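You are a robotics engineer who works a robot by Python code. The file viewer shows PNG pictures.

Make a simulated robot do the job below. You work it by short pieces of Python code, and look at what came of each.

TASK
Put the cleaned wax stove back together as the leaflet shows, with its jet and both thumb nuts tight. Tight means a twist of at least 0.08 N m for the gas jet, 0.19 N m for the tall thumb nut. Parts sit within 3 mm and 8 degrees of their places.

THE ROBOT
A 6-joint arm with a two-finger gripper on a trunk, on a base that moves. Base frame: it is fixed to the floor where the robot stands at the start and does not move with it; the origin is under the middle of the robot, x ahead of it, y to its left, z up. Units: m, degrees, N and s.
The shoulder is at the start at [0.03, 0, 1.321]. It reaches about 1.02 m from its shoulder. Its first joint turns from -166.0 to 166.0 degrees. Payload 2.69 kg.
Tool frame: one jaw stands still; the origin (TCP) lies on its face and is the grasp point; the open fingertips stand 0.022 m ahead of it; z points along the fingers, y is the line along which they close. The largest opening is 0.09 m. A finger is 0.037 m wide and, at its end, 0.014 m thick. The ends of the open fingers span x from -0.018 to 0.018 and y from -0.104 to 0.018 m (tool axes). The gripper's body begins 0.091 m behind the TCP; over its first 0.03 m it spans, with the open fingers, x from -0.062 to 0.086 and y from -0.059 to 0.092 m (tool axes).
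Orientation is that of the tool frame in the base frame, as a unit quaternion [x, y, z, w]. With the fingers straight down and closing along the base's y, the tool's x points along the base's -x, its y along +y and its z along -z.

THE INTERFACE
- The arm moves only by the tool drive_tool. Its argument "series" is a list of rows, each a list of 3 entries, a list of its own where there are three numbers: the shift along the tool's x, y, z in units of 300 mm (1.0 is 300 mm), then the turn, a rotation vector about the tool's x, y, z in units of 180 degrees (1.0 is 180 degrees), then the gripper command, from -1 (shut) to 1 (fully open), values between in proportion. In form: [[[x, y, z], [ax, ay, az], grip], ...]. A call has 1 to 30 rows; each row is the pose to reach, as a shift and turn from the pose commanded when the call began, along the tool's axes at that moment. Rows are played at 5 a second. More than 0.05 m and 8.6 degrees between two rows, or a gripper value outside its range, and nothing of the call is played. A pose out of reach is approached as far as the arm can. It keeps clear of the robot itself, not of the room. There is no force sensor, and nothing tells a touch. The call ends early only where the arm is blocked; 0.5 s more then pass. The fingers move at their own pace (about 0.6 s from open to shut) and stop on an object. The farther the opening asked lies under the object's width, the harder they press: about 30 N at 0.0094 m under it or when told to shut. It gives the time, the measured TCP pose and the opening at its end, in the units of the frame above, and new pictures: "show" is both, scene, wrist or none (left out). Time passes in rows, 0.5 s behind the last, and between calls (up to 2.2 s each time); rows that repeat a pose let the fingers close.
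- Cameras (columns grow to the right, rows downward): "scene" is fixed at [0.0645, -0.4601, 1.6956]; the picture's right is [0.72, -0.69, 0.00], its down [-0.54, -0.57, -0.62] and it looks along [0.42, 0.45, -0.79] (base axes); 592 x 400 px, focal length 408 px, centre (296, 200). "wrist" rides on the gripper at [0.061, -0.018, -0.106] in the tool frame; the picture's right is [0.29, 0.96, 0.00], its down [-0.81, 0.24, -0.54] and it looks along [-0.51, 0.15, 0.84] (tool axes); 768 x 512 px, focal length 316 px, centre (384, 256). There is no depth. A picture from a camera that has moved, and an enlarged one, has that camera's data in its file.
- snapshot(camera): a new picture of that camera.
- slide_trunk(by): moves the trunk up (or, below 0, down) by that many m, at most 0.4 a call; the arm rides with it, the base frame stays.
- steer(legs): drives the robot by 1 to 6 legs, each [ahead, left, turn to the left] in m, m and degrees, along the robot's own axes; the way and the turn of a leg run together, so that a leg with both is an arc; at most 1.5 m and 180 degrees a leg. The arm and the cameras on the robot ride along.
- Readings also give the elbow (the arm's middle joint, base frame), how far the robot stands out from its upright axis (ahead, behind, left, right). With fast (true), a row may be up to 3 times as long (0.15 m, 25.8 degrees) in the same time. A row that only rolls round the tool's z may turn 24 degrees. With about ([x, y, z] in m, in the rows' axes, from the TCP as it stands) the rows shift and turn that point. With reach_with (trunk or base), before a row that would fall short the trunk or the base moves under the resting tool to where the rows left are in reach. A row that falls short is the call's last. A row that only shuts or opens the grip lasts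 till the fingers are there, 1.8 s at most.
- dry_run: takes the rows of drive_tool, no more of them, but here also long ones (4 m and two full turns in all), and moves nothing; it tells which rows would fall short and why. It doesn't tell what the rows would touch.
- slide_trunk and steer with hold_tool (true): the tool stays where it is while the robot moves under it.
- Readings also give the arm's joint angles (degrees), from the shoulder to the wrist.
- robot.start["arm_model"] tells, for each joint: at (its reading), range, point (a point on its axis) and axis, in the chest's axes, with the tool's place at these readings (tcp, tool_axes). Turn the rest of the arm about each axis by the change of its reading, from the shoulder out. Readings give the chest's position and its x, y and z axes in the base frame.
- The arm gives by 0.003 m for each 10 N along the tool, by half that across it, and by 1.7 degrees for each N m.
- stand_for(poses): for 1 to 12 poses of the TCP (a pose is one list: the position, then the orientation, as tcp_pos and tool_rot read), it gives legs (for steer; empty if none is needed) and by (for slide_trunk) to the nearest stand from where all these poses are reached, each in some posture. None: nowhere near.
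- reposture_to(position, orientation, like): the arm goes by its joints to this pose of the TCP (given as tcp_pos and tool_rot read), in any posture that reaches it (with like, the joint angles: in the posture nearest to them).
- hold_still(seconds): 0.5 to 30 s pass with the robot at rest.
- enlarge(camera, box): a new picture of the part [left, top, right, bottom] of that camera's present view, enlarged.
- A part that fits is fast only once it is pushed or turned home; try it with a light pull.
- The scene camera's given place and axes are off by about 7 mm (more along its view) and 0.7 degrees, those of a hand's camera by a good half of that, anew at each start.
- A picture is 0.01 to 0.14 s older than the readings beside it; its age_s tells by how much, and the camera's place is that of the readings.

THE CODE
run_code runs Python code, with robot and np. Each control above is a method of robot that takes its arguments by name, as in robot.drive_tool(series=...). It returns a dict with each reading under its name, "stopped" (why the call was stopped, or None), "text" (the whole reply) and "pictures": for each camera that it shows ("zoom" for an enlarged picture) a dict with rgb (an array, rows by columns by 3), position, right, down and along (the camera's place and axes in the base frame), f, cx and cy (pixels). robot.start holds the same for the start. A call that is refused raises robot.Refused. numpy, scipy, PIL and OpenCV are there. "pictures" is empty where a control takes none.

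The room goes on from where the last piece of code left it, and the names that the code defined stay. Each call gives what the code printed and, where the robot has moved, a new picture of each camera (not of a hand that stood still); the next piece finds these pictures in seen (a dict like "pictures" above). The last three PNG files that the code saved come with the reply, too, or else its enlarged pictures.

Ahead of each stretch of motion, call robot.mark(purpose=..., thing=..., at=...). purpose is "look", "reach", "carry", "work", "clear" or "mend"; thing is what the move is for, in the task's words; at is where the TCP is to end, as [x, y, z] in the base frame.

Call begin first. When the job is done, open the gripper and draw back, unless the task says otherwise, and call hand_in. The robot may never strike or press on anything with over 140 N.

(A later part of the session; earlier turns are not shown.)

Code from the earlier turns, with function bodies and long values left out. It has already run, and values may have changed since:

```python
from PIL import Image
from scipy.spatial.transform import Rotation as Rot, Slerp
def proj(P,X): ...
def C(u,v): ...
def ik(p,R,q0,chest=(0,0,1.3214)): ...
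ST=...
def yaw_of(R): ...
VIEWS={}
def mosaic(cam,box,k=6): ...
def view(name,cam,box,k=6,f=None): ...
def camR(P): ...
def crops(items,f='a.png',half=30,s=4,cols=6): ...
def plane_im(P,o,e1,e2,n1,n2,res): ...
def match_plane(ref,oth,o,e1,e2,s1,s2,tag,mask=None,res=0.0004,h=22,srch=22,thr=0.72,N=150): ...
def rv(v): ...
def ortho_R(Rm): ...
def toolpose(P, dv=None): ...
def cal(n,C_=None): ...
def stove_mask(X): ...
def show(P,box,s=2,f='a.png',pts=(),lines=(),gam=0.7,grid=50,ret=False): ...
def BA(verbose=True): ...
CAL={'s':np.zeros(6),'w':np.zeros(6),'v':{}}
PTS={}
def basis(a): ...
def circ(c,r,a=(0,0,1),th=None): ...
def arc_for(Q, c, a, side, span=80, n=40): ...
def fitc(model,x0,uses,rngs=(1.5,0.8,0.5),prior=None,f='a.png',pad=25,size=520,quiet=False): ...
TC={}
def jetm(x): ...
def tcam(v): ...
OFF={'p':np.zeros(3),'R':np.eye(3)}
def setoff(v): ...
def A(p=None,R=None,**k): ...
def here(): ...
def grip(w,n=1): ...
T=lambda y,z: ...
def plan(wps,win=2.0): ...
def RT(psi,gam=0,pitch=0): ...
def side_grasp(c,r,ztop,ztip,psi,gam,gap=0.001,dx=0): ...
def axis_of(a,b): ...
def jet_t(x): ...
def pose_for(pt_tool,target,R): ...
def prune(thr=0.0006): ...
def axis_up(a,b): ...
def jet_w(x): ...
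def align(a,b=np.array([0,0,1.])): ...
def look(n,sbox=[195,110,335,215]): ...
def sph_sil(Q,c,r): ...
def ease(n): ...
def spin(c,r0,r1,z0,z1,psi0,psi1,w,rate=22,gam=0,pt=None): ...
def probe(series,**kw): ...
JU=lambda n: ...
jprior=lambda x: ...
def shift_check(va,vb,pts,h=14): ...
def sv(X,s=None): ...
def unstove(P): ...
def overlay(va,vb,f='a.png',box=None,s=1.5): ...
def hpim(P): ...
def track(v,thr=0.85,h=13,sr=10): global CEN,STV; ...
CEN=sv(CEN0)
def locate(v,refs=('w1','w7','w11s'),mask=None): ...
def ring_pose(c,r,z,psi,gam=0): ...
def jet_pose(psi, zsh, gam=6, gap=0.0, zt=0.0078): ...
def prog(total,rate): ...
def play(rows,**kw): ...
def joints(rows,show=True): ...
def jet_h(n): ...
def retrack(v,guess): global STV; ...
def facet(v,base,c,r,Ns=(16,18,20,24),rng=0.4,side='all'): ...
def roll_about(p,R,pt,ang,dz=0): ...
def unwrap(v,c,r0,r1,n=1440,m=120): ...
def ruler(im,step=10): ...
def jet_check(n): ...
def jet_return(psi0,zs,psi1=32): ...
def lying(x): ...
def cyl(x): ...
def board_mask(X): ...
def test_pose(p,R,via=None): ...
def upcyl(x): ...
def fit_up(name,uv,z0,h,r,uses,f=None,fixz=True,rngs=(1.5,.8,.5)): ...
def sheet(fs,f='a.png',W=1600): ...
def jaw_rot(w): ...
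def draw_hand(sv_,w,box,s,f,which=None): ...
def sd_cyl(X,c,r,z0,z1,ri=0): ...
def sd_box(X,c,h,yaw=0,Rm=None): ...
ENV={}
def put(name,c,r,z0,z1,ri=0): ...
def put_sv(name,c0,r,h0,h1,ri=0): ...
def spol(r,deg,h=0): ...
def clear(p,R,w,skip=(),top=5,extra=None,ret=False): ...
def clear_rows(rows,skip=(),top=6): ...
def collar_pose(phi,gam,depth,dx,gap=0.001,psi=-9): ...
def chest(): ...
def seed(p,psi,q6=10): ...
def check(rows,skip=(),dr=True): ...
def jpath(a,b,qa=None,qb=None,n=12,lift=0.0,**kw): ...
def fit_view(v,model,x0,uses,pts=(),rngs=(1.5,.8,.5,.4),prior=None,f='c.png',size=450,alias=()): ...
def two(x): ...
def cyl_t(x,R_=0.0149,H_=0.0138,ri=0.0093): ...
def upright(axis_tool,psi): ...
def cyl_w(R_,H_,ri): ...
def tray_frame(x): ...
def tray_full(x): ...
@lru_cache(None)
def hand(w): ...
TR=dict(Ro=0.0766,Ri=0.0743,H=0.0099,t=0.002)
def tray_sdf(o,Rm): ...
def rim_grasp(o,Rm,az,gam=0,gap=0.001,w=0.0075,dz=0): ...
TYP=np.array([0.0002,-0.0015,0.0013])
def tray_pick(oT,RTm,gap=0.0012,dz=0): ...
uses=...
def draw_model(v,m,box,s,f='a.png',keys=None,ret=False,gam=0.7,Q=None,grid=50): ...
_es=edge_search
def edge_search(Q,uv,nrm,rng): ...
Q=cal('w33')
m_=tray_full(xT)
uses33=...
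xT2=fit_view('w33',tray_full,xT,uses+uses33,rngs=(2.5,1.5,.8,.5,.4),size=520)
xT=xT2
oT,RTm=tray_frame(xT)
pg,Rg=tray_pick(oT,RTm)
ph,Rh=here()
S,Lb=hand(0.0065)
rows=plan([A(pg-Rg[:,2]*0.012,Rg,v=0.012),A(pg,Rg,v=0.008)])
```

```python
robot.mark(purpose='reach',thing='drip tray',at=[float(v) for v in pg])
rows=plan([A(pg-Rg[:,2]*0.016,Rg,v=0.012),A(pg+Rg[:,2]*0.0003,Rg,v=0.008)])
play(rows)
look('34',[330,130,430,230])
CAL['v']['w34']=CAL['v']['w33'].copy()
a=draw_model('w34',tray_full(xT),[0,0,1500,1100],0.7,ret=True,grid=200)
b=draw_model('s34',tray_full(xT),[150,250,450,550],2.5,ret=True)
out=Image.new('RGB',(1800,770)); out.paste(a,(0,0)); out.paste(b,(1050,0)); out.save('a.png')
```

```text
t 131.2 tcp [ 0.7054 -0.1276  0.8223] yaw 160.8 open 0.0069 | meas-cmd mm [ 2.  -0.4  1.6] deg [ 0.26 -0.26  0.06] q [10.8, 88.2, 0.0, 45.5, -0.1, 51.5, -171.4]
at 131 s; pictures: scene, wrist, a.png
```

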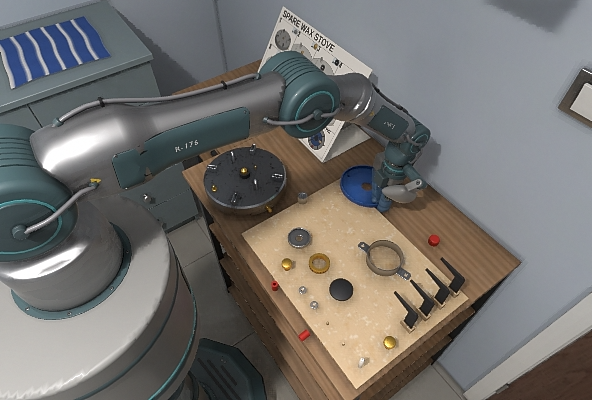

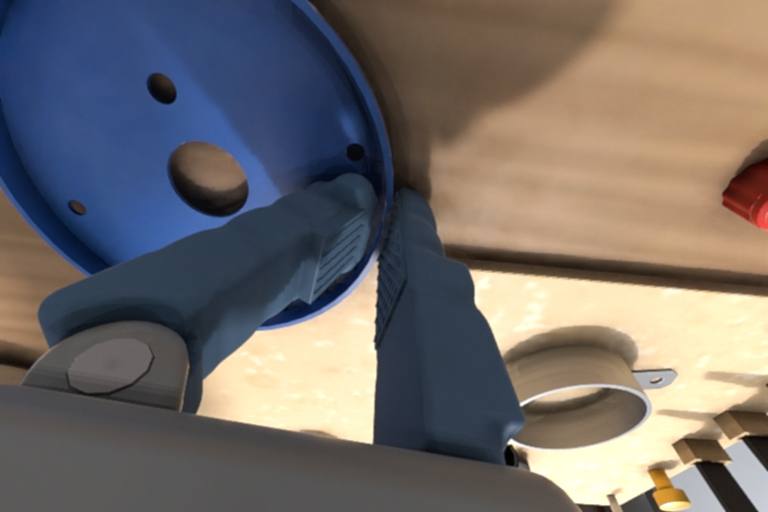

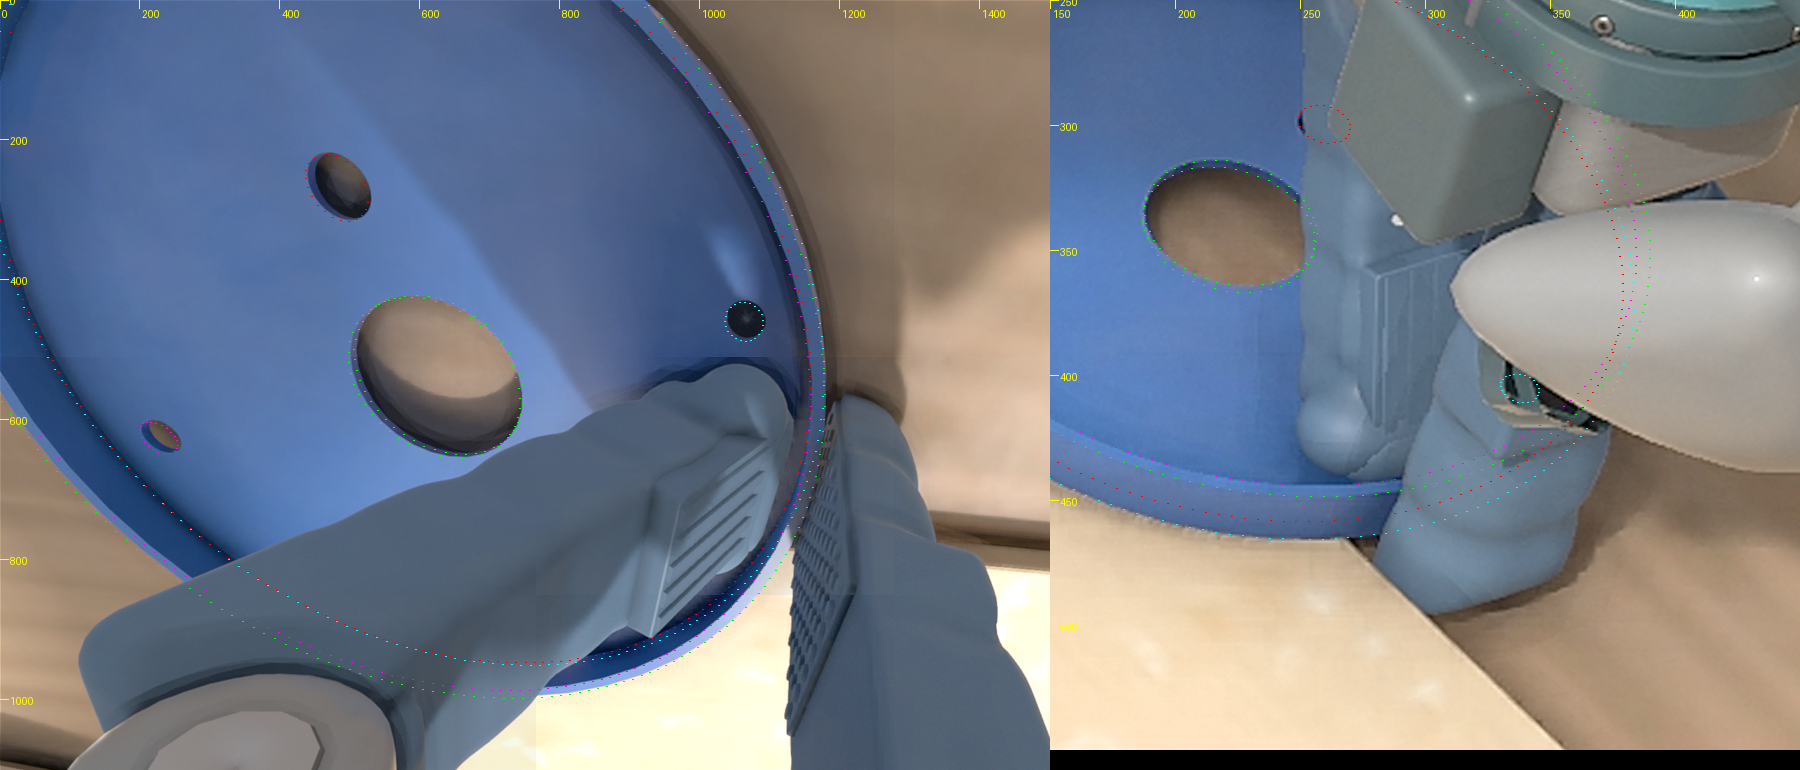

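```python
TD=xT[6:].copy(); TD[0]=0.0767
def tray_tm(x):
    # tool frame: x[:3] origin, x[3:6] rotation vector applied to nominal
    o=np.array(x[:3]); Rm=rv(x[3:6])@RTT; a=Rm[:,2]; Ro,Ri,H,t,rc,ds,rs,dp,rp=TD
    return {'top':(o+a*H,Ro,a),'topi':(o+a*H,Ri,a),'bot':(o-a*t,Ro,a),'floor':(o,Ri,a),'hc':(o,rc,a),'hL':(o+Rm[:,1]*ds,rs,a),'hR':(o-Rm[:,1]*ds,rs,a),'hp':(o+Rm[:,0]*dp,rp,a),'hcb':(o-a*t,rc,a),'hLb':(o+Rm[:,1]*ds-a*t,rs,a),'hRb':(o-Rm[:,1]*ds-a*t,rs,a)}
RTT=Rg.T@RTm; oTT=Rg.T@(oT-pg)
TC['tw34']=tcam('w34'); TC['ts34']=tcam('s34')
Q=TC['tw34']; m_=tray_tm(np.r_[oTT,0,0,0])
for a in range(-180,180,20): print(a,proj(Q,circ(*m_['top'],arc_for(Q,m_['top'][0],m_['top'][2],(a,a+1),n=1))).round(0),end='; ')
```

```text
-180 [[235. 811.]]; -160 [[404. 912.]]; -140 [[570. 971.]]; -120 [[729. 990.]]; -100 [[875. 970.]]; -80 [[1002.  911.]]; -60 [[1102.  808.]]; -40 [[1162.  657.]]; -20 [[1161.  459.]]; 0 [[1075.  223.]]; 20 [[885. -20.]]; 40 [[ 602. -209.]]; 60 [[ 285. -277.]]; 80 [[  23. -197.]]; 100 [[-120.   -3.]]; 120 [[-137.  238.]]; 140 [[-59. 469.]]; 160 [[ 75. 663.]];
at 131 s; pictures: none, as the robot has not moved
```

```python
def tray_h(n,x0,extra=(),f='a.png'):
    TC['tw'+n]=tcam('w'+n); TC['ts'+n]=tcam('s'+n); v='tw'+n
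    us=[(v,'hc','all'),(v,'hR','all'),(v,'hL','all'),(v,'hp','all'),(v,'top',(-45,15)),(v,'topi',(-45,15)),(v,'top',(152,182)),(v,'topi',(152,182)),(v,'top',(-115,-88))]+list(extra)
    x=fitc(tray_tm,x0,us,rngs=(1.5,.8,.5,.4),f=f,size=800)
    print('origin in tool mm',(x[:3]*1000).round(2),'rot deg',np.degrees(x[3:]).round(2)); return x
xh=tray_h('34',np.r_[oTT,0,0,0]); print('nominal',oTT*1000)
p_,R_=cal('w34')['tool']; print('world',p_+R_@xh[:3],oT, np.degrees(Rot.from_matrix(R_@rv(xh[3:])@RTT@RTm.T).as_rotvec()))
```

```text
fit [-0.0016 -0.0773  0.0159  0.0222  0.012   0.0068] med res mm 0.082
origin in tool mm [ -1.58 -77.32  15.86] rot deg [1.27 0.69 0.39]
nominal [ -1.5    -78.3     15.0971]
world [ 0.7286 -0.0532  0.806 ] [ 0.7285 -0.053   0.8074] [ 0.977  -1.4593 -0.2525]
at 131 s; pictures: a.png
```

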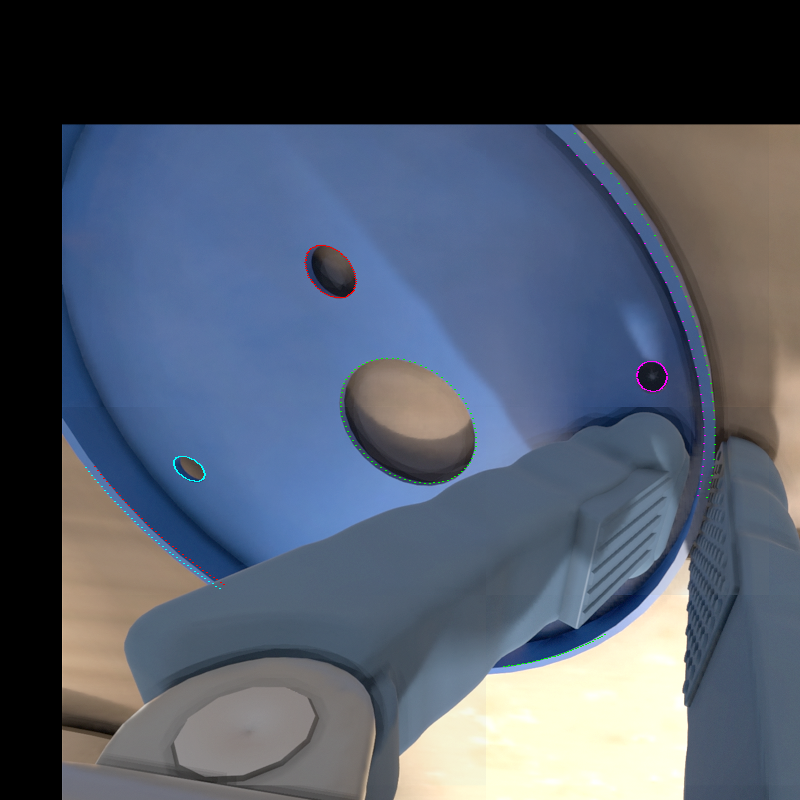

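```python
def tray_h(n,x0,extra=(),f='a.png',rngs=(1.2,.8,.5,.4)):
    TC['tw'+n]=tcam('w'+n); TC['ts'+n]=tcam('s'+n); v='tw'+n
    us=[(v,'hc','all'),(v,'hR','all'),(v,'hL','all'),(v,'hp','all'),(v,'top',(-45,15)),(v,'topi',(-45,15)),(v,'top',(152,182)),(v,'topi',(152,182))]+list(extra)
    x=fitc(tray_tm,x0,us,rngs=rngs,f=f,size=800)
    print('origin in tool mm',(x[:3]*1000).round(2),'rot deg',np.degrees(x[3:]).round(2)); return x
xh=tray_h('34',np.r_[oTT,0,0,0],extra=[('tw34','top',(-115,-88)),('tw34','topi',(-115,-88))])
p_,R_=cal('w34')['tool']; print('world',p_+R_@xh[:3],oT, np.degrees(Rot.from_matrix(R_@rv(xh[3:])@RTT@RTm.T).as_rotvec()))
a=np.asarray(VIEWS['s33']['rgb']).astype(float).mean(2); b=np.asarray(VIEWS['s34']['rgb']).astype(float).mean(2)
im=np.stack([a,b,b],2).clip(0,255).astype(np.uint8); Image.fromarray(im[180:520,30:420]).resize((1170,1020),Image.BICUBIC).save('b.png')
```

```text
fit [-0.0014 -0.0772  0.0149 -0.0025 -0.0067  0.0037] med res mm 0.036
origin in tool mm [ -1.43 -77.22  14.9 ] rot deg [-0.14 -0.39  0.21]
world [ 0.7288 -0.0533  0.807 ] [ 0.7285 -0.053   0.8074] [0.028  0.0199 0.0468]
at 131 s; pictures: a.png, b.png
```

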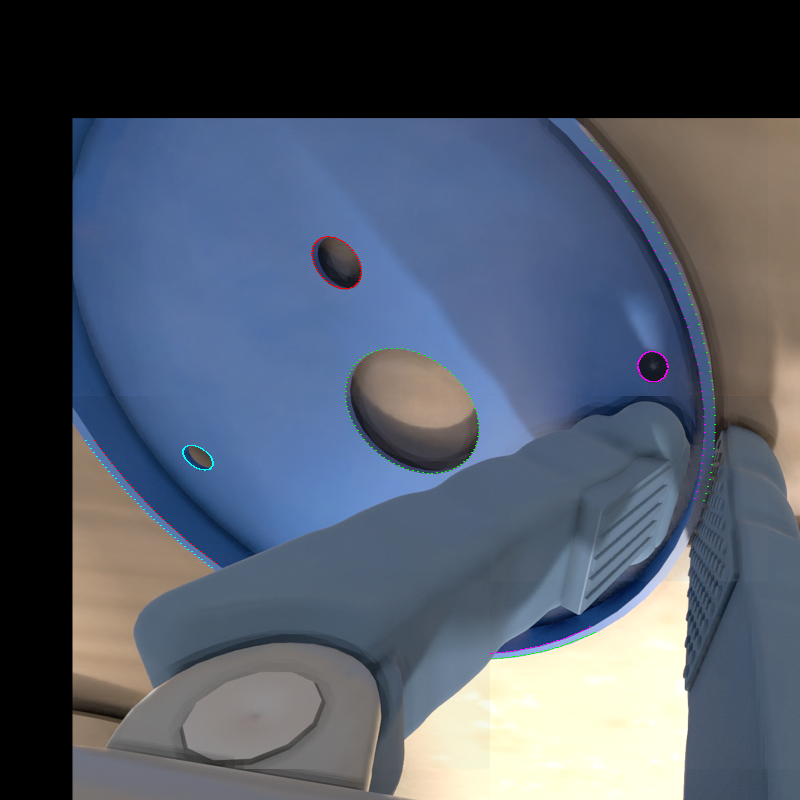

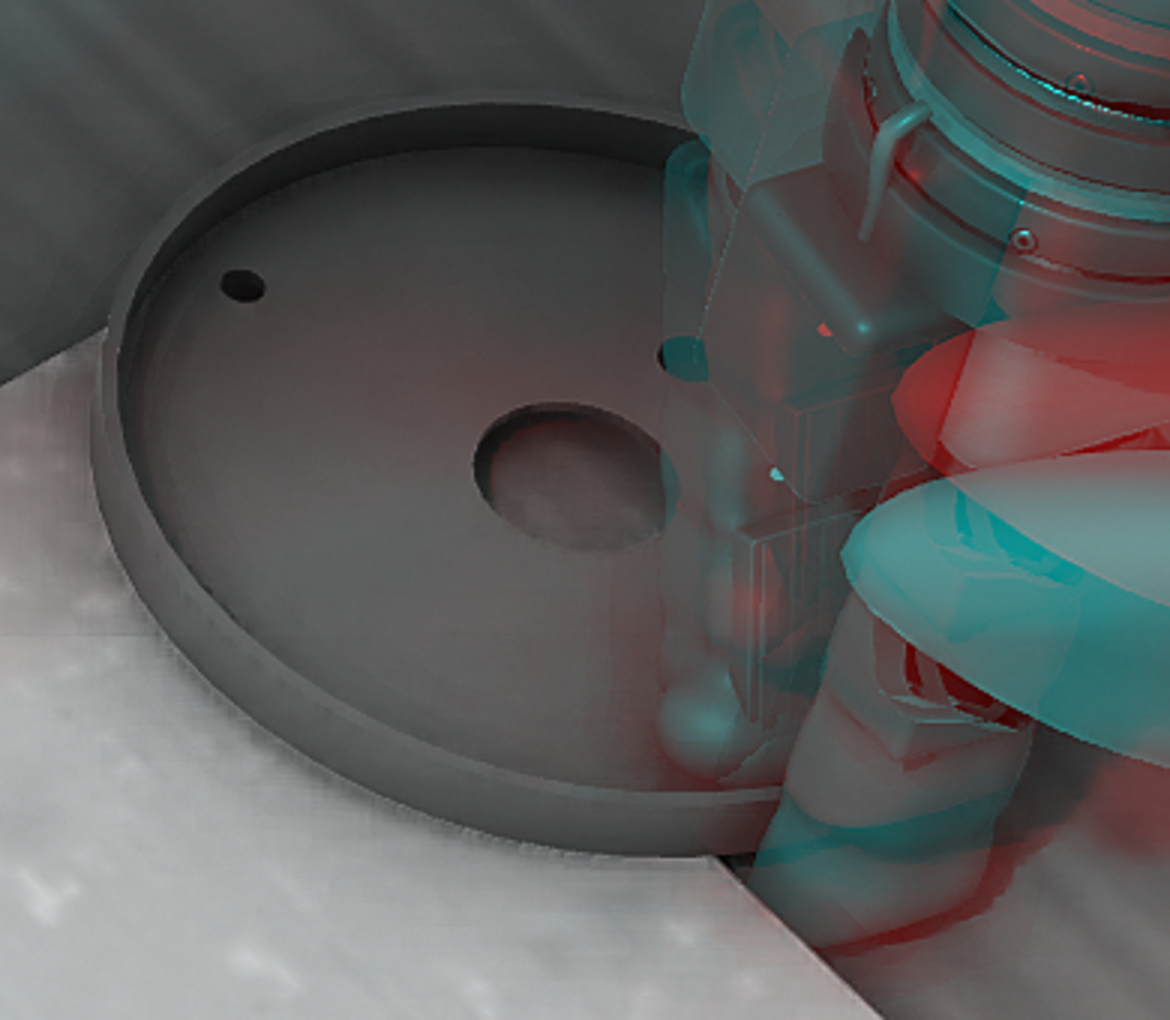

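```python
p1=ST['p']+ST['R'][:,2]*0.0016
play([(p1,ST['R'],0.0065),(p1,ST['R'],0.0),(p1,ST['R'],0.0),(p1,ST['R'],0.0)])
look('35',[330,130,430,230]); CAL['v']['w35']=CAL['v']['w33'].copy()
ex_=lambda n:[('tw'+n,'top',(-115,-88)),('tw'+n,'topi',(-115,-88))]
xh=tray_h('35',xh,extra=ex_('35'))
a=np.asarray(VIEWS['s34']['rgb']).astype(float).mean(2); b=np.asarray(VIEWS['s35']['rgb']).astype(float).mean(2)
im=np.stack([a,b,b],2).clip(0,255).astype(np.uint8); Image.fromarray(im[180:520,30:420]).resize((1170,1020),Image.BICUBIC).save('b.png')
```

```text
t 132.3 tcp [ 0.7053 -0.1276  0.8223] yaw 160.7 open 0.0017 | meas-cmd mm [ 2.  -0.4  3.2] deg [ 0.12 -0.35 -0.05] q [10.7, 88.3, 0.0, 45.4, -0.3, 51.4, -171.2] 
fit [-0.0006 -0.076   0.0135  0.0064 -0.009   0.0139] med res mm 0.038
origin in tool mm [ -0.59 -75.95  13.51] rot deg [ 0.37 -0.52  0.8 ]
at 132 s; pictures: scene, wrist, a.png, b.png
```

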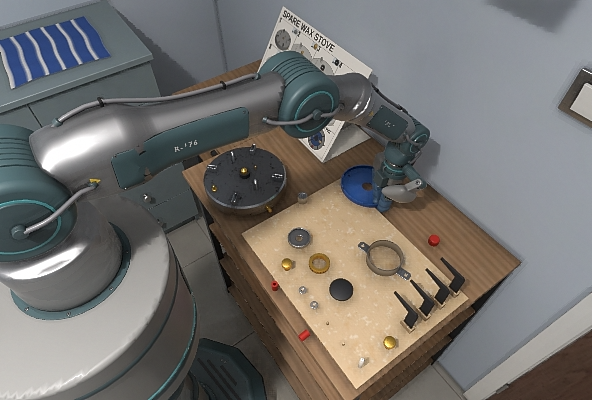

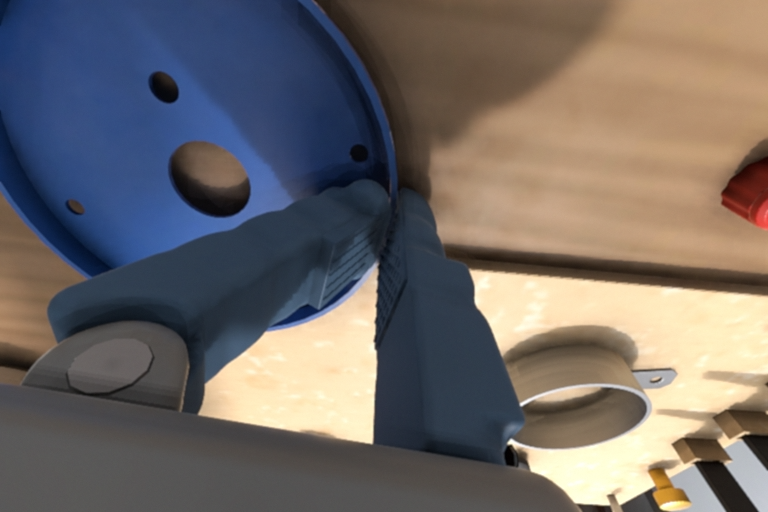

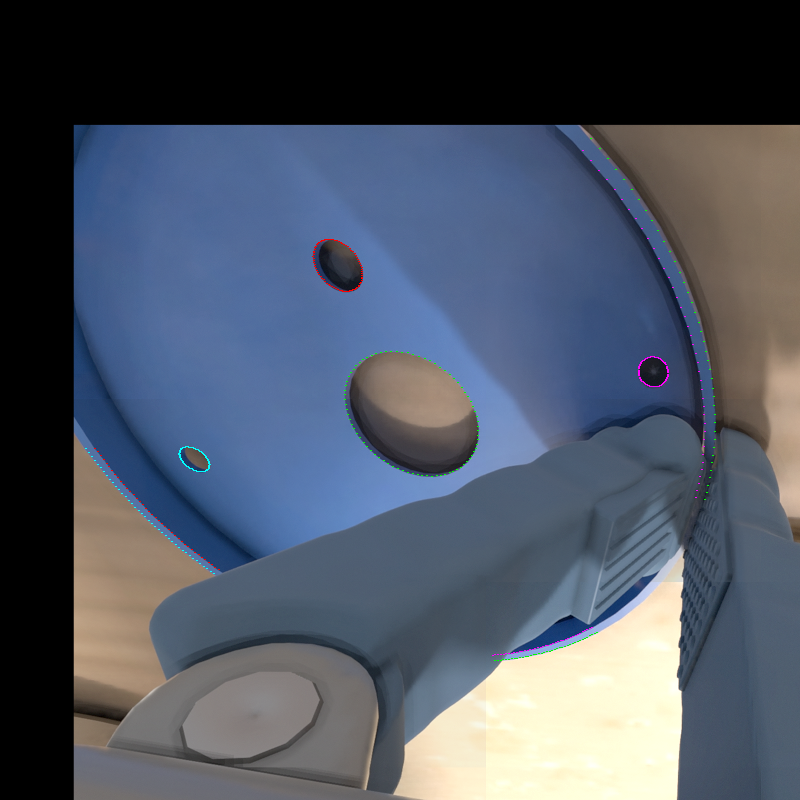

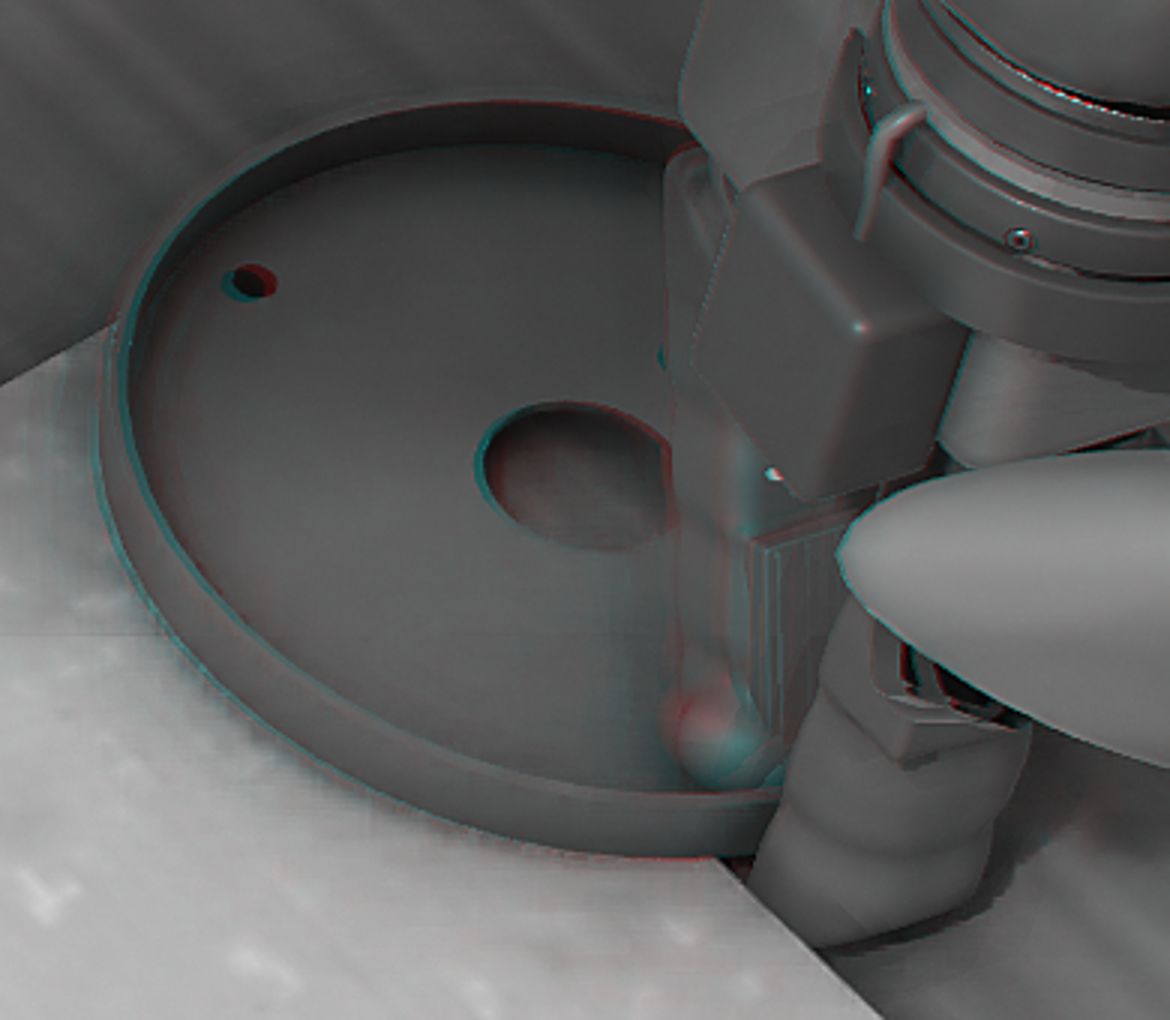

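```python
robot.mark(purpose='carry',thing='drip tray',at=[0.44,0.133,0.865])
rows=plan([dict(p=ST['p']+[0,0,0.012],v=0.007),dict(p=ST['p']+[-0.003,0.004,0.04],v=0.016)])
joints(rows); play(rows)
look('36',[330,130,430,230]); CAL['v']['w36']=CAL['v']['w33'].copy()
xh=tray_h('36',xh,extra=ex_('36'),rngs=(2.5,1.2,.8,.5,.4))
draw_model('s36',tray_tm(xh),[0,0,600,600],1.5,'b.png',Q=TC['ts36'])
```

```text
6 rows; q min [  10.   82.    0.   45.   -1.   51. -171.] max [  11.   88.    0.   53.   -1.   52. -171.] end [  10.   82.    0.   53.   -1.   51. -171.] max step [0. 2. 0. 2. 0. 0. 0.] err 0.0
t 133.8 tcp [ 0.7015 -0.1253  0.8607] yaw 160.7 open 0.0017 | meas-cmd mm [ 1.2 -2.1  1.6] deg [ 0.14 -0.24 -0.05] q [10.5, 82.2, 0.0, 52.7, -0.2, 50.4, -171.0] 
fit [-0.0006 -0.076   0.0136  0.0072 -0.0098  0.0145] med res mm 0.037
origin in tool mm [ -0.63 -76.    13.55] rot deg [ 0.41 -0.56  0.83]
at 134 s; pictures: scene, wrist, a.png, b.png
```

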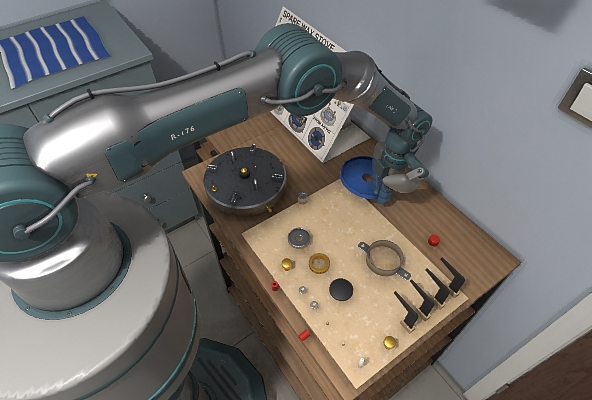

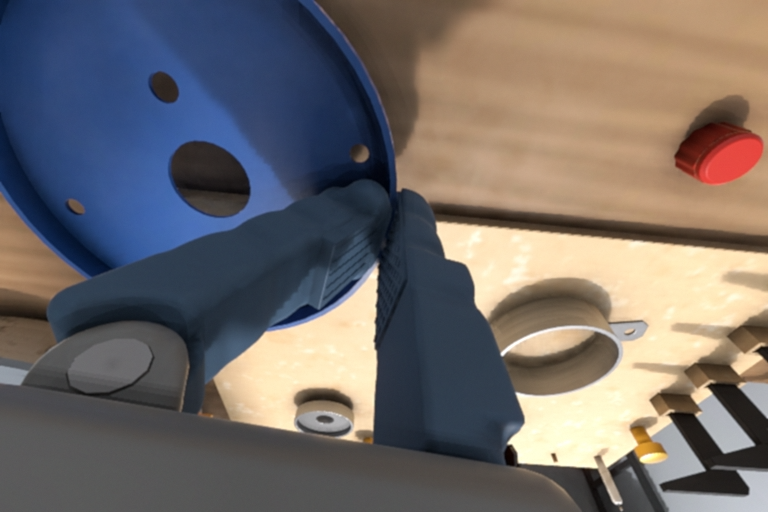

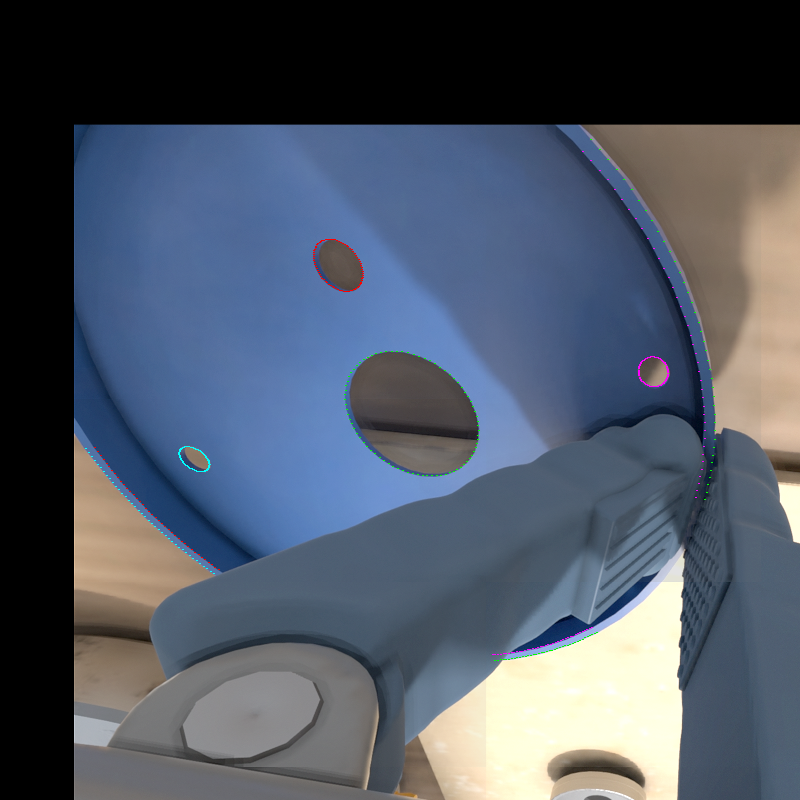

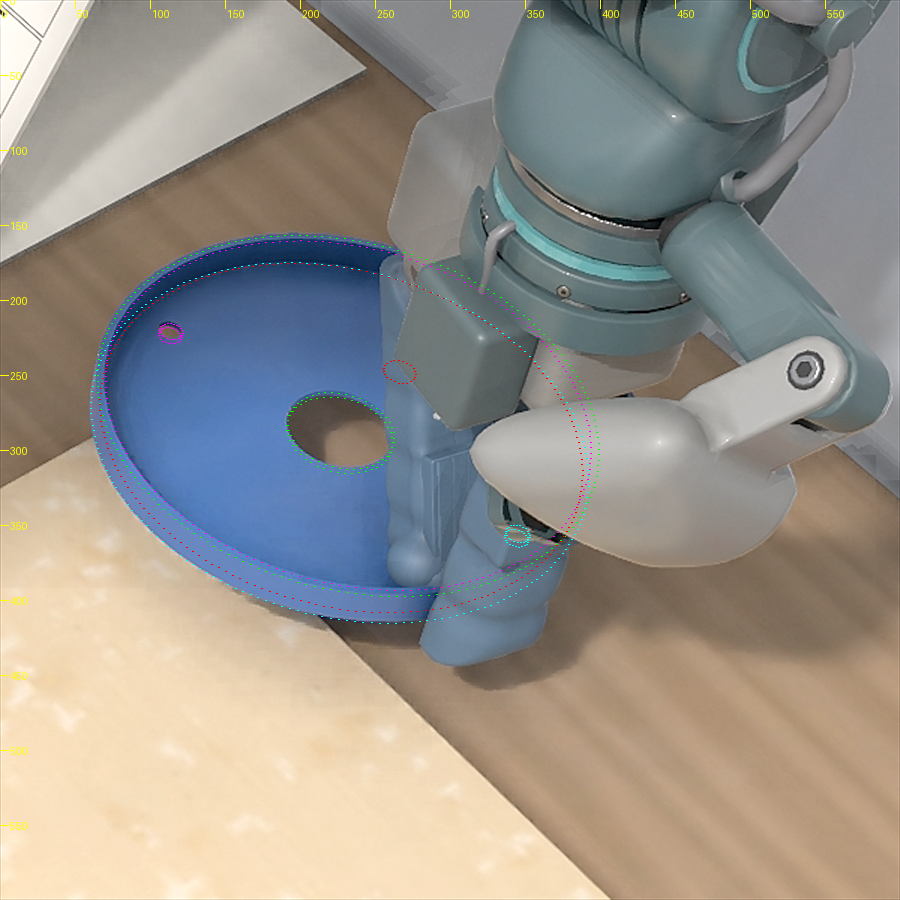

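```python
print({k:sv(v).round(4) for k,v in PTS.items()})
def held(xh): return xh[:3].copy(),rv(xh[3:6])@RTT
def stove_frame():
    a,b=sv(PTS['studL']),sv(PTS['studR']); d=a-b; yaw=np.arctan2(d[1],d[0])-np.pi/2
    return (a+b)/2,yaw,np.linalg.norm(d)
mid,syaw,dd=stove_frame(); print(mid,np.degrees(syaw),dd,CEN)
def tray_at(h,xh):
    o_t,R_t=held(xh); mid,syaw,_=stove_frame(); Rw=rv([0,0,syaw]); R=Rw@R_t.T
    return pose_for(o_t,[mid[0],mid[1],CEN[2]+0.002+h],R),R
for h in [0.047,0.03,0.015,0.007]:
    p,R=tray_at(h,xh); q,e=ik(p,R,seed(p,yaw_of(R),5),chest()); print(h,p.round(4),yaw_of(R),np.round(q),e,R[:,2].round(4)); clear(p,R,0.002)
```

```text
_492_197': array([0.7493, 0.2486, 0.853 ]), 'leaf_L_412_173': array([0.7392, 0.2185, 0.8444]), 'leaf_L_476_247': array([0.7581, 0.2402, 0.8703]), 'leaf_L_393_194': array([0.7423, 0.2103, 0.8517]), 'leaf_L_489_230': array([0.7556, 0.2459, 0.8645]), 'leaf_L_245_129': array([0.7191, 0.155 , 0.829 ]), 'leaf_L_512_215': array([0.7545, 0.2559, 0.8589]), 'leaf_L_515_192': array([0.7499, 0.2578, 0.8514]), 'leaf_L_258_111': array([0.7163, 0.1608, 0.8227]), 'leaf_L_534_162': array([0.7454, 0.2666, 0.8408]), 'leaf_L_469_127': array([0.7342, 0.2429, 0.8283]), 'leaf_L_447_194': array([0.7457, 0.2312, 0.8518]), 'leaf_L_496_139': array([0.7382, 0.2527, 0.8327]), 'leaf_L_532_199': array([0.7522, 0.2639, 0.854 ]), 'leaf_L_515_154': array([0.7425, 0.2596, 0.838 ]), 'leaf_L_433_166': array([0.7391, 0.2268, 0.8422]), 'leaf_L_418_219': array([0.7489, 0.219 , 0.8603]), 'leaf_L_429_188': array([0.7433, 0.2244, 0.8497]), 'leaf_L_469_198': array([0.7482, 0.2399, 0.853 ]), 'leaf_L_251_158': array([0.7251, 0.156 , 0.8392]), 'leaf_L_194_106': array([0.7111, 0.136 , 0.8208]), 'leaf_L_209_90': array([0.7088, 0.1425, 0.8154]), 'leaf_L_431_143': array([0.7346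, 0.2272, 0.8341]), 'leaf_L_226_148': array([0.7215, 0.1467, 0.8357]), 'leaf_L_526_132': array([0.7388, 0.2648, 0.8304]), 'leaf_L_530_111': array([0.734 , 0.2663, 0.8241]), 'leaf_L_514_174': array([0.7464, 0.2583, 0.845 ]), 'leaf_L_439_221': array([0.7505, 0.2269, 0.8613]), 'leaf_L_544_129': array([0.7393, 0.2718, 0.8295]), 'leaf_L_222_53': array([0.7029, 0.1494, 0.8021]), 'leaf_L_544_184': array([0.75  , 0.2692, 0.8489]), 'leaf_L_515_100': array([0.731 , 0.261 , 0.8202]), 'leaf_L_243_53': array([0.704 , 0.1574, 0.8026]), 'leaf_L_244_97': array([0.7128, 0.156 , 0.8177]), 'leaf_L_504_123': array([0.7357, 0.2566, 0.8271]), 'leaf_L_483_175': array([0.7446, 0.2463, 0.8452]), 'leaf_L_972_56': array([0.7612, 0.4516, 0.7955]), 'top_s2_541_501': array([0.5691, 0.2509, 0.8425]), 'top_s2_247_305': array([0.4477, 0.1761, 0.8426]), 'top_s2_465_170': array([0.5343, 0.1195, 0.8426]), 'top_s2_288_553': array([0.4664, 0.275 , 0.8426]), 'top_s2_141_449': array([0.4067, 0.2348, 0.8426]), 'top_s2_276_426': array([0.4604, 0.2242, 0.8426]), 'top_s2_507_467': array([0.5533, 0.2384, 0.8426]), 'top_s2_413_188': array([0.5129, 0.1277, 0.8426]), 'top_s2_431_117': array([0.5194, 0.0991, 0.8426]), 'top_s2_213_474': array([0.4356, 0.244 , 0.8426]), 'top_s2_203_374': array([0.4307, 0.2041, 0.8426]), 'top_s2_321_558': array([0.4795, 0.2766, 0.8426]), 'top_s2_364_154': array([0.493 , 0.1144, 0.8426]), 'top_s2_492_415': array([0.5466, 0.2178, 0.8426]), 'top_s2_341_138': array([0.4838, 0.1083, 0.8426]), 'top_s2_300_586': array([0.4715, 0.2881, 0.8426]), 'top_s2_527_462': array([0.5613, 0.2361, 0.8426]), 'top_s2_221_506': array([0.439 , 0.2567, 0.8426]), 'top_s2_275_408': array([0.4598, 0.217 , 0.8426]), 'top_s2_174_483': array([0.4201, 0.248 , 0.8426]), 'top_s2_199_524': array([0.4307, 0.2639, 0.8426]),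 'top_s2_542_424': array([0.5668, 0.2208, 0.8426]), 'top_s2_423_173': array([0.5168, 0.1216, 0.8426]), 'top_s2_185_537': array([0.4248, 0.2694, 0.8426]), 'top_s2_209_357': array([0.433 , 0.1973, 0.8426]), 'top_s2_236_429': array([0.4445, 0.2258, 0.8426]), 'top_s2_213_329': array([0.4343, 0.1861, 0.8426]), 'top_w1_491_175': array([0.5456, 0.1233, 0.8425]), 'top_w1_503_189': array([0.5506, 0.1289, 0.8425]), 'top_w1_247_305': array([0.4477, 0.1761, 0.8426]), 'top_w1_318_198': array([0.4751, 0.1329, 0.8426]), 'top_w1_339_338': array([0.4853, 0.1892, 0.8425]), 'top_w1_464_171': array([0.5332, 0.1205, 0.8426]), 'top_w1_141_449': array([0.4066, 0.2347, 0.8426]), 'top_w1_431_117': array([0.5195, 0.099 , 0.8426]), 'top_w1_413_188': array([0.513 , 0.1277, 0.8426]), 'top_w1_342_258': array([0.4852, 0.1563, 0.8426]), 'top_w1_276_426': array([0.4605, 0.2243, 0.8426]), 'top_w1_210_266': array([0.4326, 0.1609, 0.8426]), 'top_w1_465_190': array([0.5338, 0.1281, 0.8426]), 'top_w1_215_474': array([0.4365, 0.244 , 0.8426]), 'top_w1_203_374': array([0.4307, 0.2042, 0.8426]), 'top_w1_439_182': array([0.5234, 0.1251, 0.8426]), 'top_w1_305_326': array([0.4712, 0.184 , 0.8426]), 'top_w1_204_287': array([0.4303, 0.1692, 0.8426]), 'top_w1_145_430': array([0.408 , 0.2271, 0.8426]), 'top_w1_174_481': array([0.4201, 0.2472, 0.8426]), 'top_w1_271_402': array([0.4582, 0.2147, 0.8426]), 'top_w1_323_349': array([0.479 , 0.1937, 0.8425]), 'top_w1_389_224': array([0.5037, 0.1424, 0.8426]), 'top_w1_196_470': array([0.4288, 0.2426, 0.8426]), 'top_w1_324_316': array([0.4789, 0.1805, 0.8425]), 'top_w1_520_183': array([0.5573, 0.1263, 0.8425]), 'top_w1_209_391': array([0.4333, 0.2109, 0.8426]), 'top_w1_435_205': array([0.522 , 0.1343, 0.8426]), 'top_s2_448_522': array([0.53  , 0.261 , 0.8426]), 'top_s2_425_532':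 array([0.5209, 0.2652, 0.8426]), 'top_s2_547_305': array([0.5673, 0.1732, 0.8426]), 'top_s2_462_480': array([0.5352, 0.2441, 0.8426]), 'top_s2_413_189': array([0.5129, 0.1281, 0.8426]), 'top_s2_449_503': array([0.5302, 0.2534, 0.8426]), 'top_s2_301_587': array([0.4718, 0.2884, 0.8426]), 'top_s2_359_572': array([0.4949, 0.2818, 0.8426]), 'top_s2_553_259': array([0.5696, 0.1548, 0.8426]), 'top_s2_555_238': array([0.5702, 0.1464, 0.8426]), 'top_s2_526_299': array([0.5592, 0.1711, 0.8426]), 'top_w1_538_276': array([0.5637, 0.1618, 0.8426]), 'top_w1_380_596': array([0.5034, 0.2911, 0.8426]), 'top_w1_547_305': array([0.5673, 0.1732, 0.8426]), 'top_w1_413_189': array([0.513 , 0.1281, 0.8426]), 'top_w1_390_575': array([0.5072, 0.2827, 0.8426]), 'top_w1_362_570': array([0.496 , 0.281 , 0.8426]), 'top_w1_524_233': array([0.5579, 0.1447, 0.8426]), 'top_w1_545_241': array([0.5663, 0.1477, 0.8426]), 'top_w1_553_259': array([0.5696, 0.1548, 0.8426]), 'top_w1_562_236': array([0.573 , 0.1455, 0.8426]), 'top_w1_390_224': array([0.5041, 0.1424, 0.8426]), 'top_w1_525_299': array([0.5587, 0.1711, 0.8426]), 'top_w1_204_357': array([0.4308, 0.1973, 0.8426]), 'top_w7_413_188': array([0.5129, 0.1277, 0.8426]), 'top_w7_431_117': array([0.5194, 0.0992, 0.8426]), 'top_w7_364_154': array([0.493 , 0.1145, 0.8426]), 'top_w7_341_138': array([0.4837, 0.1084, 0.8426]), 'top_w7_492_415': array([0.5466, 0.2178, 0.8426]), 'top_w7_301_587': array([0.4718, 0.2883, 0.8426]), 'top_w7_305_569': array([0.4732, 0.2813, 0.8426]), 'top_w7_389_227': array([0.5037, 0.1435, 0.8426]), 'top_w7_207_327': array([0.4318, 0.1854, 0.8426]), 'top_w7_205_346': array([0.4312, 0.1929, 0.8426]), 'top_w7_548_502': array([0.5702, 0.2524, 0.8426]), 'top_w7_218_543': array([0.4382, 0.272 , 0.8426]), 'top_w7_506_195': array([0.5504,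 0.1297, 0.8426]), 'top_w7_236_554': array([0.4454, 0.2762, 0.8426]), 'top_w7_493_179': array([0.545 , 0.1234, 0.8426]), 'top_w7_122_385': array([0.3985, 0.209 , 0.8426]), 'top_w7_318_199': array([0.4749, 0.133 , 0.8426]), 'top_w7_247_305': array([0.4476, 0.1758, 0.8426]), 'top_w7_288_553': array([0.4662, 0.2744, 0.8426]), 'top_w7_347_192': array([0.4872, 0.1302, 0.8426]), 'top_w7_464_170': array([0.5329, 0.1201, 0.8426]), 'top_w7_507_468': array([0.5528, 0.2385, 0.8426])}
[0.4891 0.1931 0.8823] -9.344282357315487 0.12584838730273648 [0.4893 0.1931 0.8426]
0.047 [0.4444 0.1318 0.9057] 143.48165188415652 [ -18.   56.    0.  119.   -9.    5. -116.] 1.4070863580194435e-13 [ 0.0035 -0.0117 -0.9999]
studR/tip 14.2  sock2/fixed 25.0  stove/fixed 40.5  jet/bump 46.3  collar/bump 50.3
0.03 [0.4444 0.1318 0.8887] 143.48165188415652 [ -18.   58.    0.  118.  -12.    4. -114.] 3.0638298144336216e-13 [ 0.0035 -0.0117 -0.9999]
studR/tip 4.7  sock2/fixed 8.8  stove/fixed 23.5  jet/back 37.7  collar/bump 38.6
0.015 [0.4444 0.1318 0.8737] 143.48165188415652 [ -18.   60.    0.  117.  -16.    3. -110.] 2.260142507629907e-12 [ 0.0035 -0.0117 -0.9999]
sock2/fixed 3.1  studR/tip 4.6  stove/fixed 8.5  collar/back 31.1  jet/back 31.2
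0.007 [0.4444 0.1318 0.8657] 143.48165188415652 [ -18.   62.    0.  116.  -19.    2. -106.] 9.126104844648706e-12 [ 0.0035 -0.0117 -0.9999]
stove/fixed 0.5  sock2/fixed 3.1  studR/tip 4.6  collar/back 27.6  jet/back 27.8
at 134 s; pictures: none, as the robot has not moved
```

```python
def flat(p,R,keep=0.0):
    """actual rotation near R whose command needs no forearm roll"""
    a=A(p,R); ch=chest(); q,e=ik(a['p'],a['R'],seed(p,yaw_of(R),5),ch)
    az=-np.radians(q[0]); n=np.array([-np.sin(az),np.cos(az),0]); z=a['R'][:,2]; z2=z-n*(z@n)*(1-keep); z2/=np.linalg.norm(z2)
    return OFF['R']@align(z,z2)@a['R']
def held_clear(rows,spheres,skip=(),top=5):
    best={}
    for k,(p,R,w) in enumerate(rows):
        X=p+OFF['p']+spheres[:,:3]@(OFF['R']@R).T
        for n,f in ENV.items():
            if n in skip: continue
            d=(f(X)-spheres[:,3]).min()
            if n not in best or d<best[n][0]: best[n]=(d,n,k)
    print('held:','  '.join('%s %.1f @%d'%(n,d*1000,k) for d,n,k in sorted(best.values())[:top]))
def tray_at(h,xh,fl=True):
    o_t,R_t=held(xh); mid,syaw,_=stove_frame(); Rw=rv([0,0,syaw]); R=Rw@R_t.T; tg=[mid[0],mid[1],CEN[2]+0.002+h]
    if fl: R=flat(pose_for(o_t,tg,R),R)
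    return pose_for(o_t,tg,R),R
o_t,R_t=held(xh)
TS=np.array([[*(o_t+R_t@[r*np.cos(a),r*np.sin(a),0]),0.002] for r in (0.02,0.04,0.06,0.075) for a in np.linspace(0,2*np.pi,40)])
print('OFF now',OFF['p']*1000,np.degrees(Rot.from_matrix(OFF['R']).as_rotvec()),TYP)
OFF['p']=np.array([0.0002,-0.0015,0.0013]); OFF['R']=np.eye(3)
p,R=tray_at(0.047,xh); print(p,R[:,2],(R@R_t)[:,2])
mid_=A([0.60,-0.035,0.918],RT(150),v=0.035)
rows=plan([mid_,A(p+[0.02,-0.02,0.012],R,v=0.04),A(p,R,v=0.015)],win=3); check(rows); held_clear(rows,TS); print(joints(rows,False).round(0))
```

```text
OFF now [ 1.8259 -0.3722  2.8179] [ 0.1822  0.0985 -0.2778] [ 0.0002 -0.0015  0.0013]
[0.4444 0.1317 0.9052] [-0.0003 -0.0001 -1.    ] [ 0.0039 -0.0116  0.9999]
15 rows; q min [ -18.   55.    0.   55.   -1.    5. -170.] max [  10.   81.    0.  119.   -0.   49. -124.] end [ -18.   56.    0.  119.   -1.    5. -124.] max step [4. 5. 0. 9. 0. 6. 5.] err 0.0
path: studR/tip 14.7 @13  sock2/fixed 24.6 @14  board/fixed 31.8 @0  stove/fixed 40.1 @14  table/fixed 41.2 @0  jet/bump 48.1 @14
every row is in reach
held: studR 6.4 @14  studL 7.7 @14  jet 23.1 @14  sock3 30.9 @14  sock2 31.5 @14
[[  10.   81.    0.   55.   -1.   49. -170.]
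 [  10.   78.    0.   61.   -0.   46. -168.]
 [   8.   74.    0.   70.   -0.   40. -166.]
 [   7.   69.    0.   79.   -0.   35. -162.]
 [   5.   65.    0.   87.   -0.   29. -158.]
 [   3.   62.    0.   94.   -0.   25. -153.]
 [   1.   59.    0.  100.   -0.   21. -149.]
 [  -2.   58.    0.  105.   -0.   17. -145.]
 [  -6.   57.    0.  109.   -1.   14. -140.]
 [ -10.   56.    0.  113.   -1.   11. -135.]
 [ -13.   55.    0.  116.   -1.    9. -131.]
 [ -15.   55.    0.  118.   -1.    7. -127.]
 [ -17.   56.    0.  119.   -1.    6. -125.]
 [ -18.   56.    0.  119.   -1.    5. -125.]
 [ -18.   56.    0.  119.   -1.    5. -124.]]
at 134 s; pictures: scene, wrist
```

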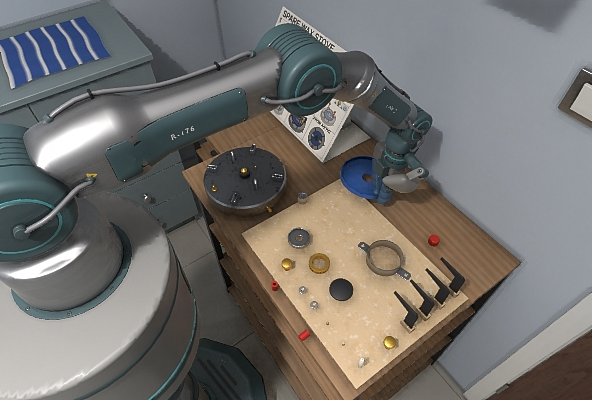

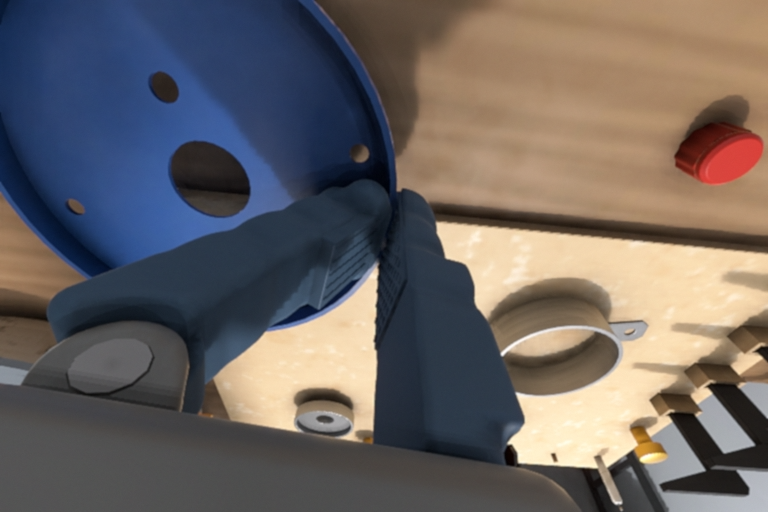

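```python
play(rows); look('37')
xh=tray_h('37',xh,extra=ex_('37'),f=None)
track('s37')
show('w37',[0,0,2304,1536],0.65,'a.png',grid=200); show('s37',[0,0,840,630],1.5,'b.png',grid=100)
```

```text
t 137.8 tcp [0.4444 0.1306 0.9054] yaw 143.8 open 0.0017 | meas-cmd mm [ 0.2 -2.6  1.5] deg [ 0.11 -0.05  0.3 ] q [-17.5, 56.0, 0.0, 119.0, 0.6, 4.8, -126.8] 
fit [-0.0006 -0.076   0.0136  0.0068 -0.0109  0.0139] med res mm 0.047
origin in tool mm [ -0.6  -76.01  13.58] rot deg [ 0.39 -0.62  0.8 ]
stove shift mm [-10.9  -18.22] turn deg -1.27 43 feat, res 0.15
at 138 s; pictures: scene, wrist, a.png, b.png
```

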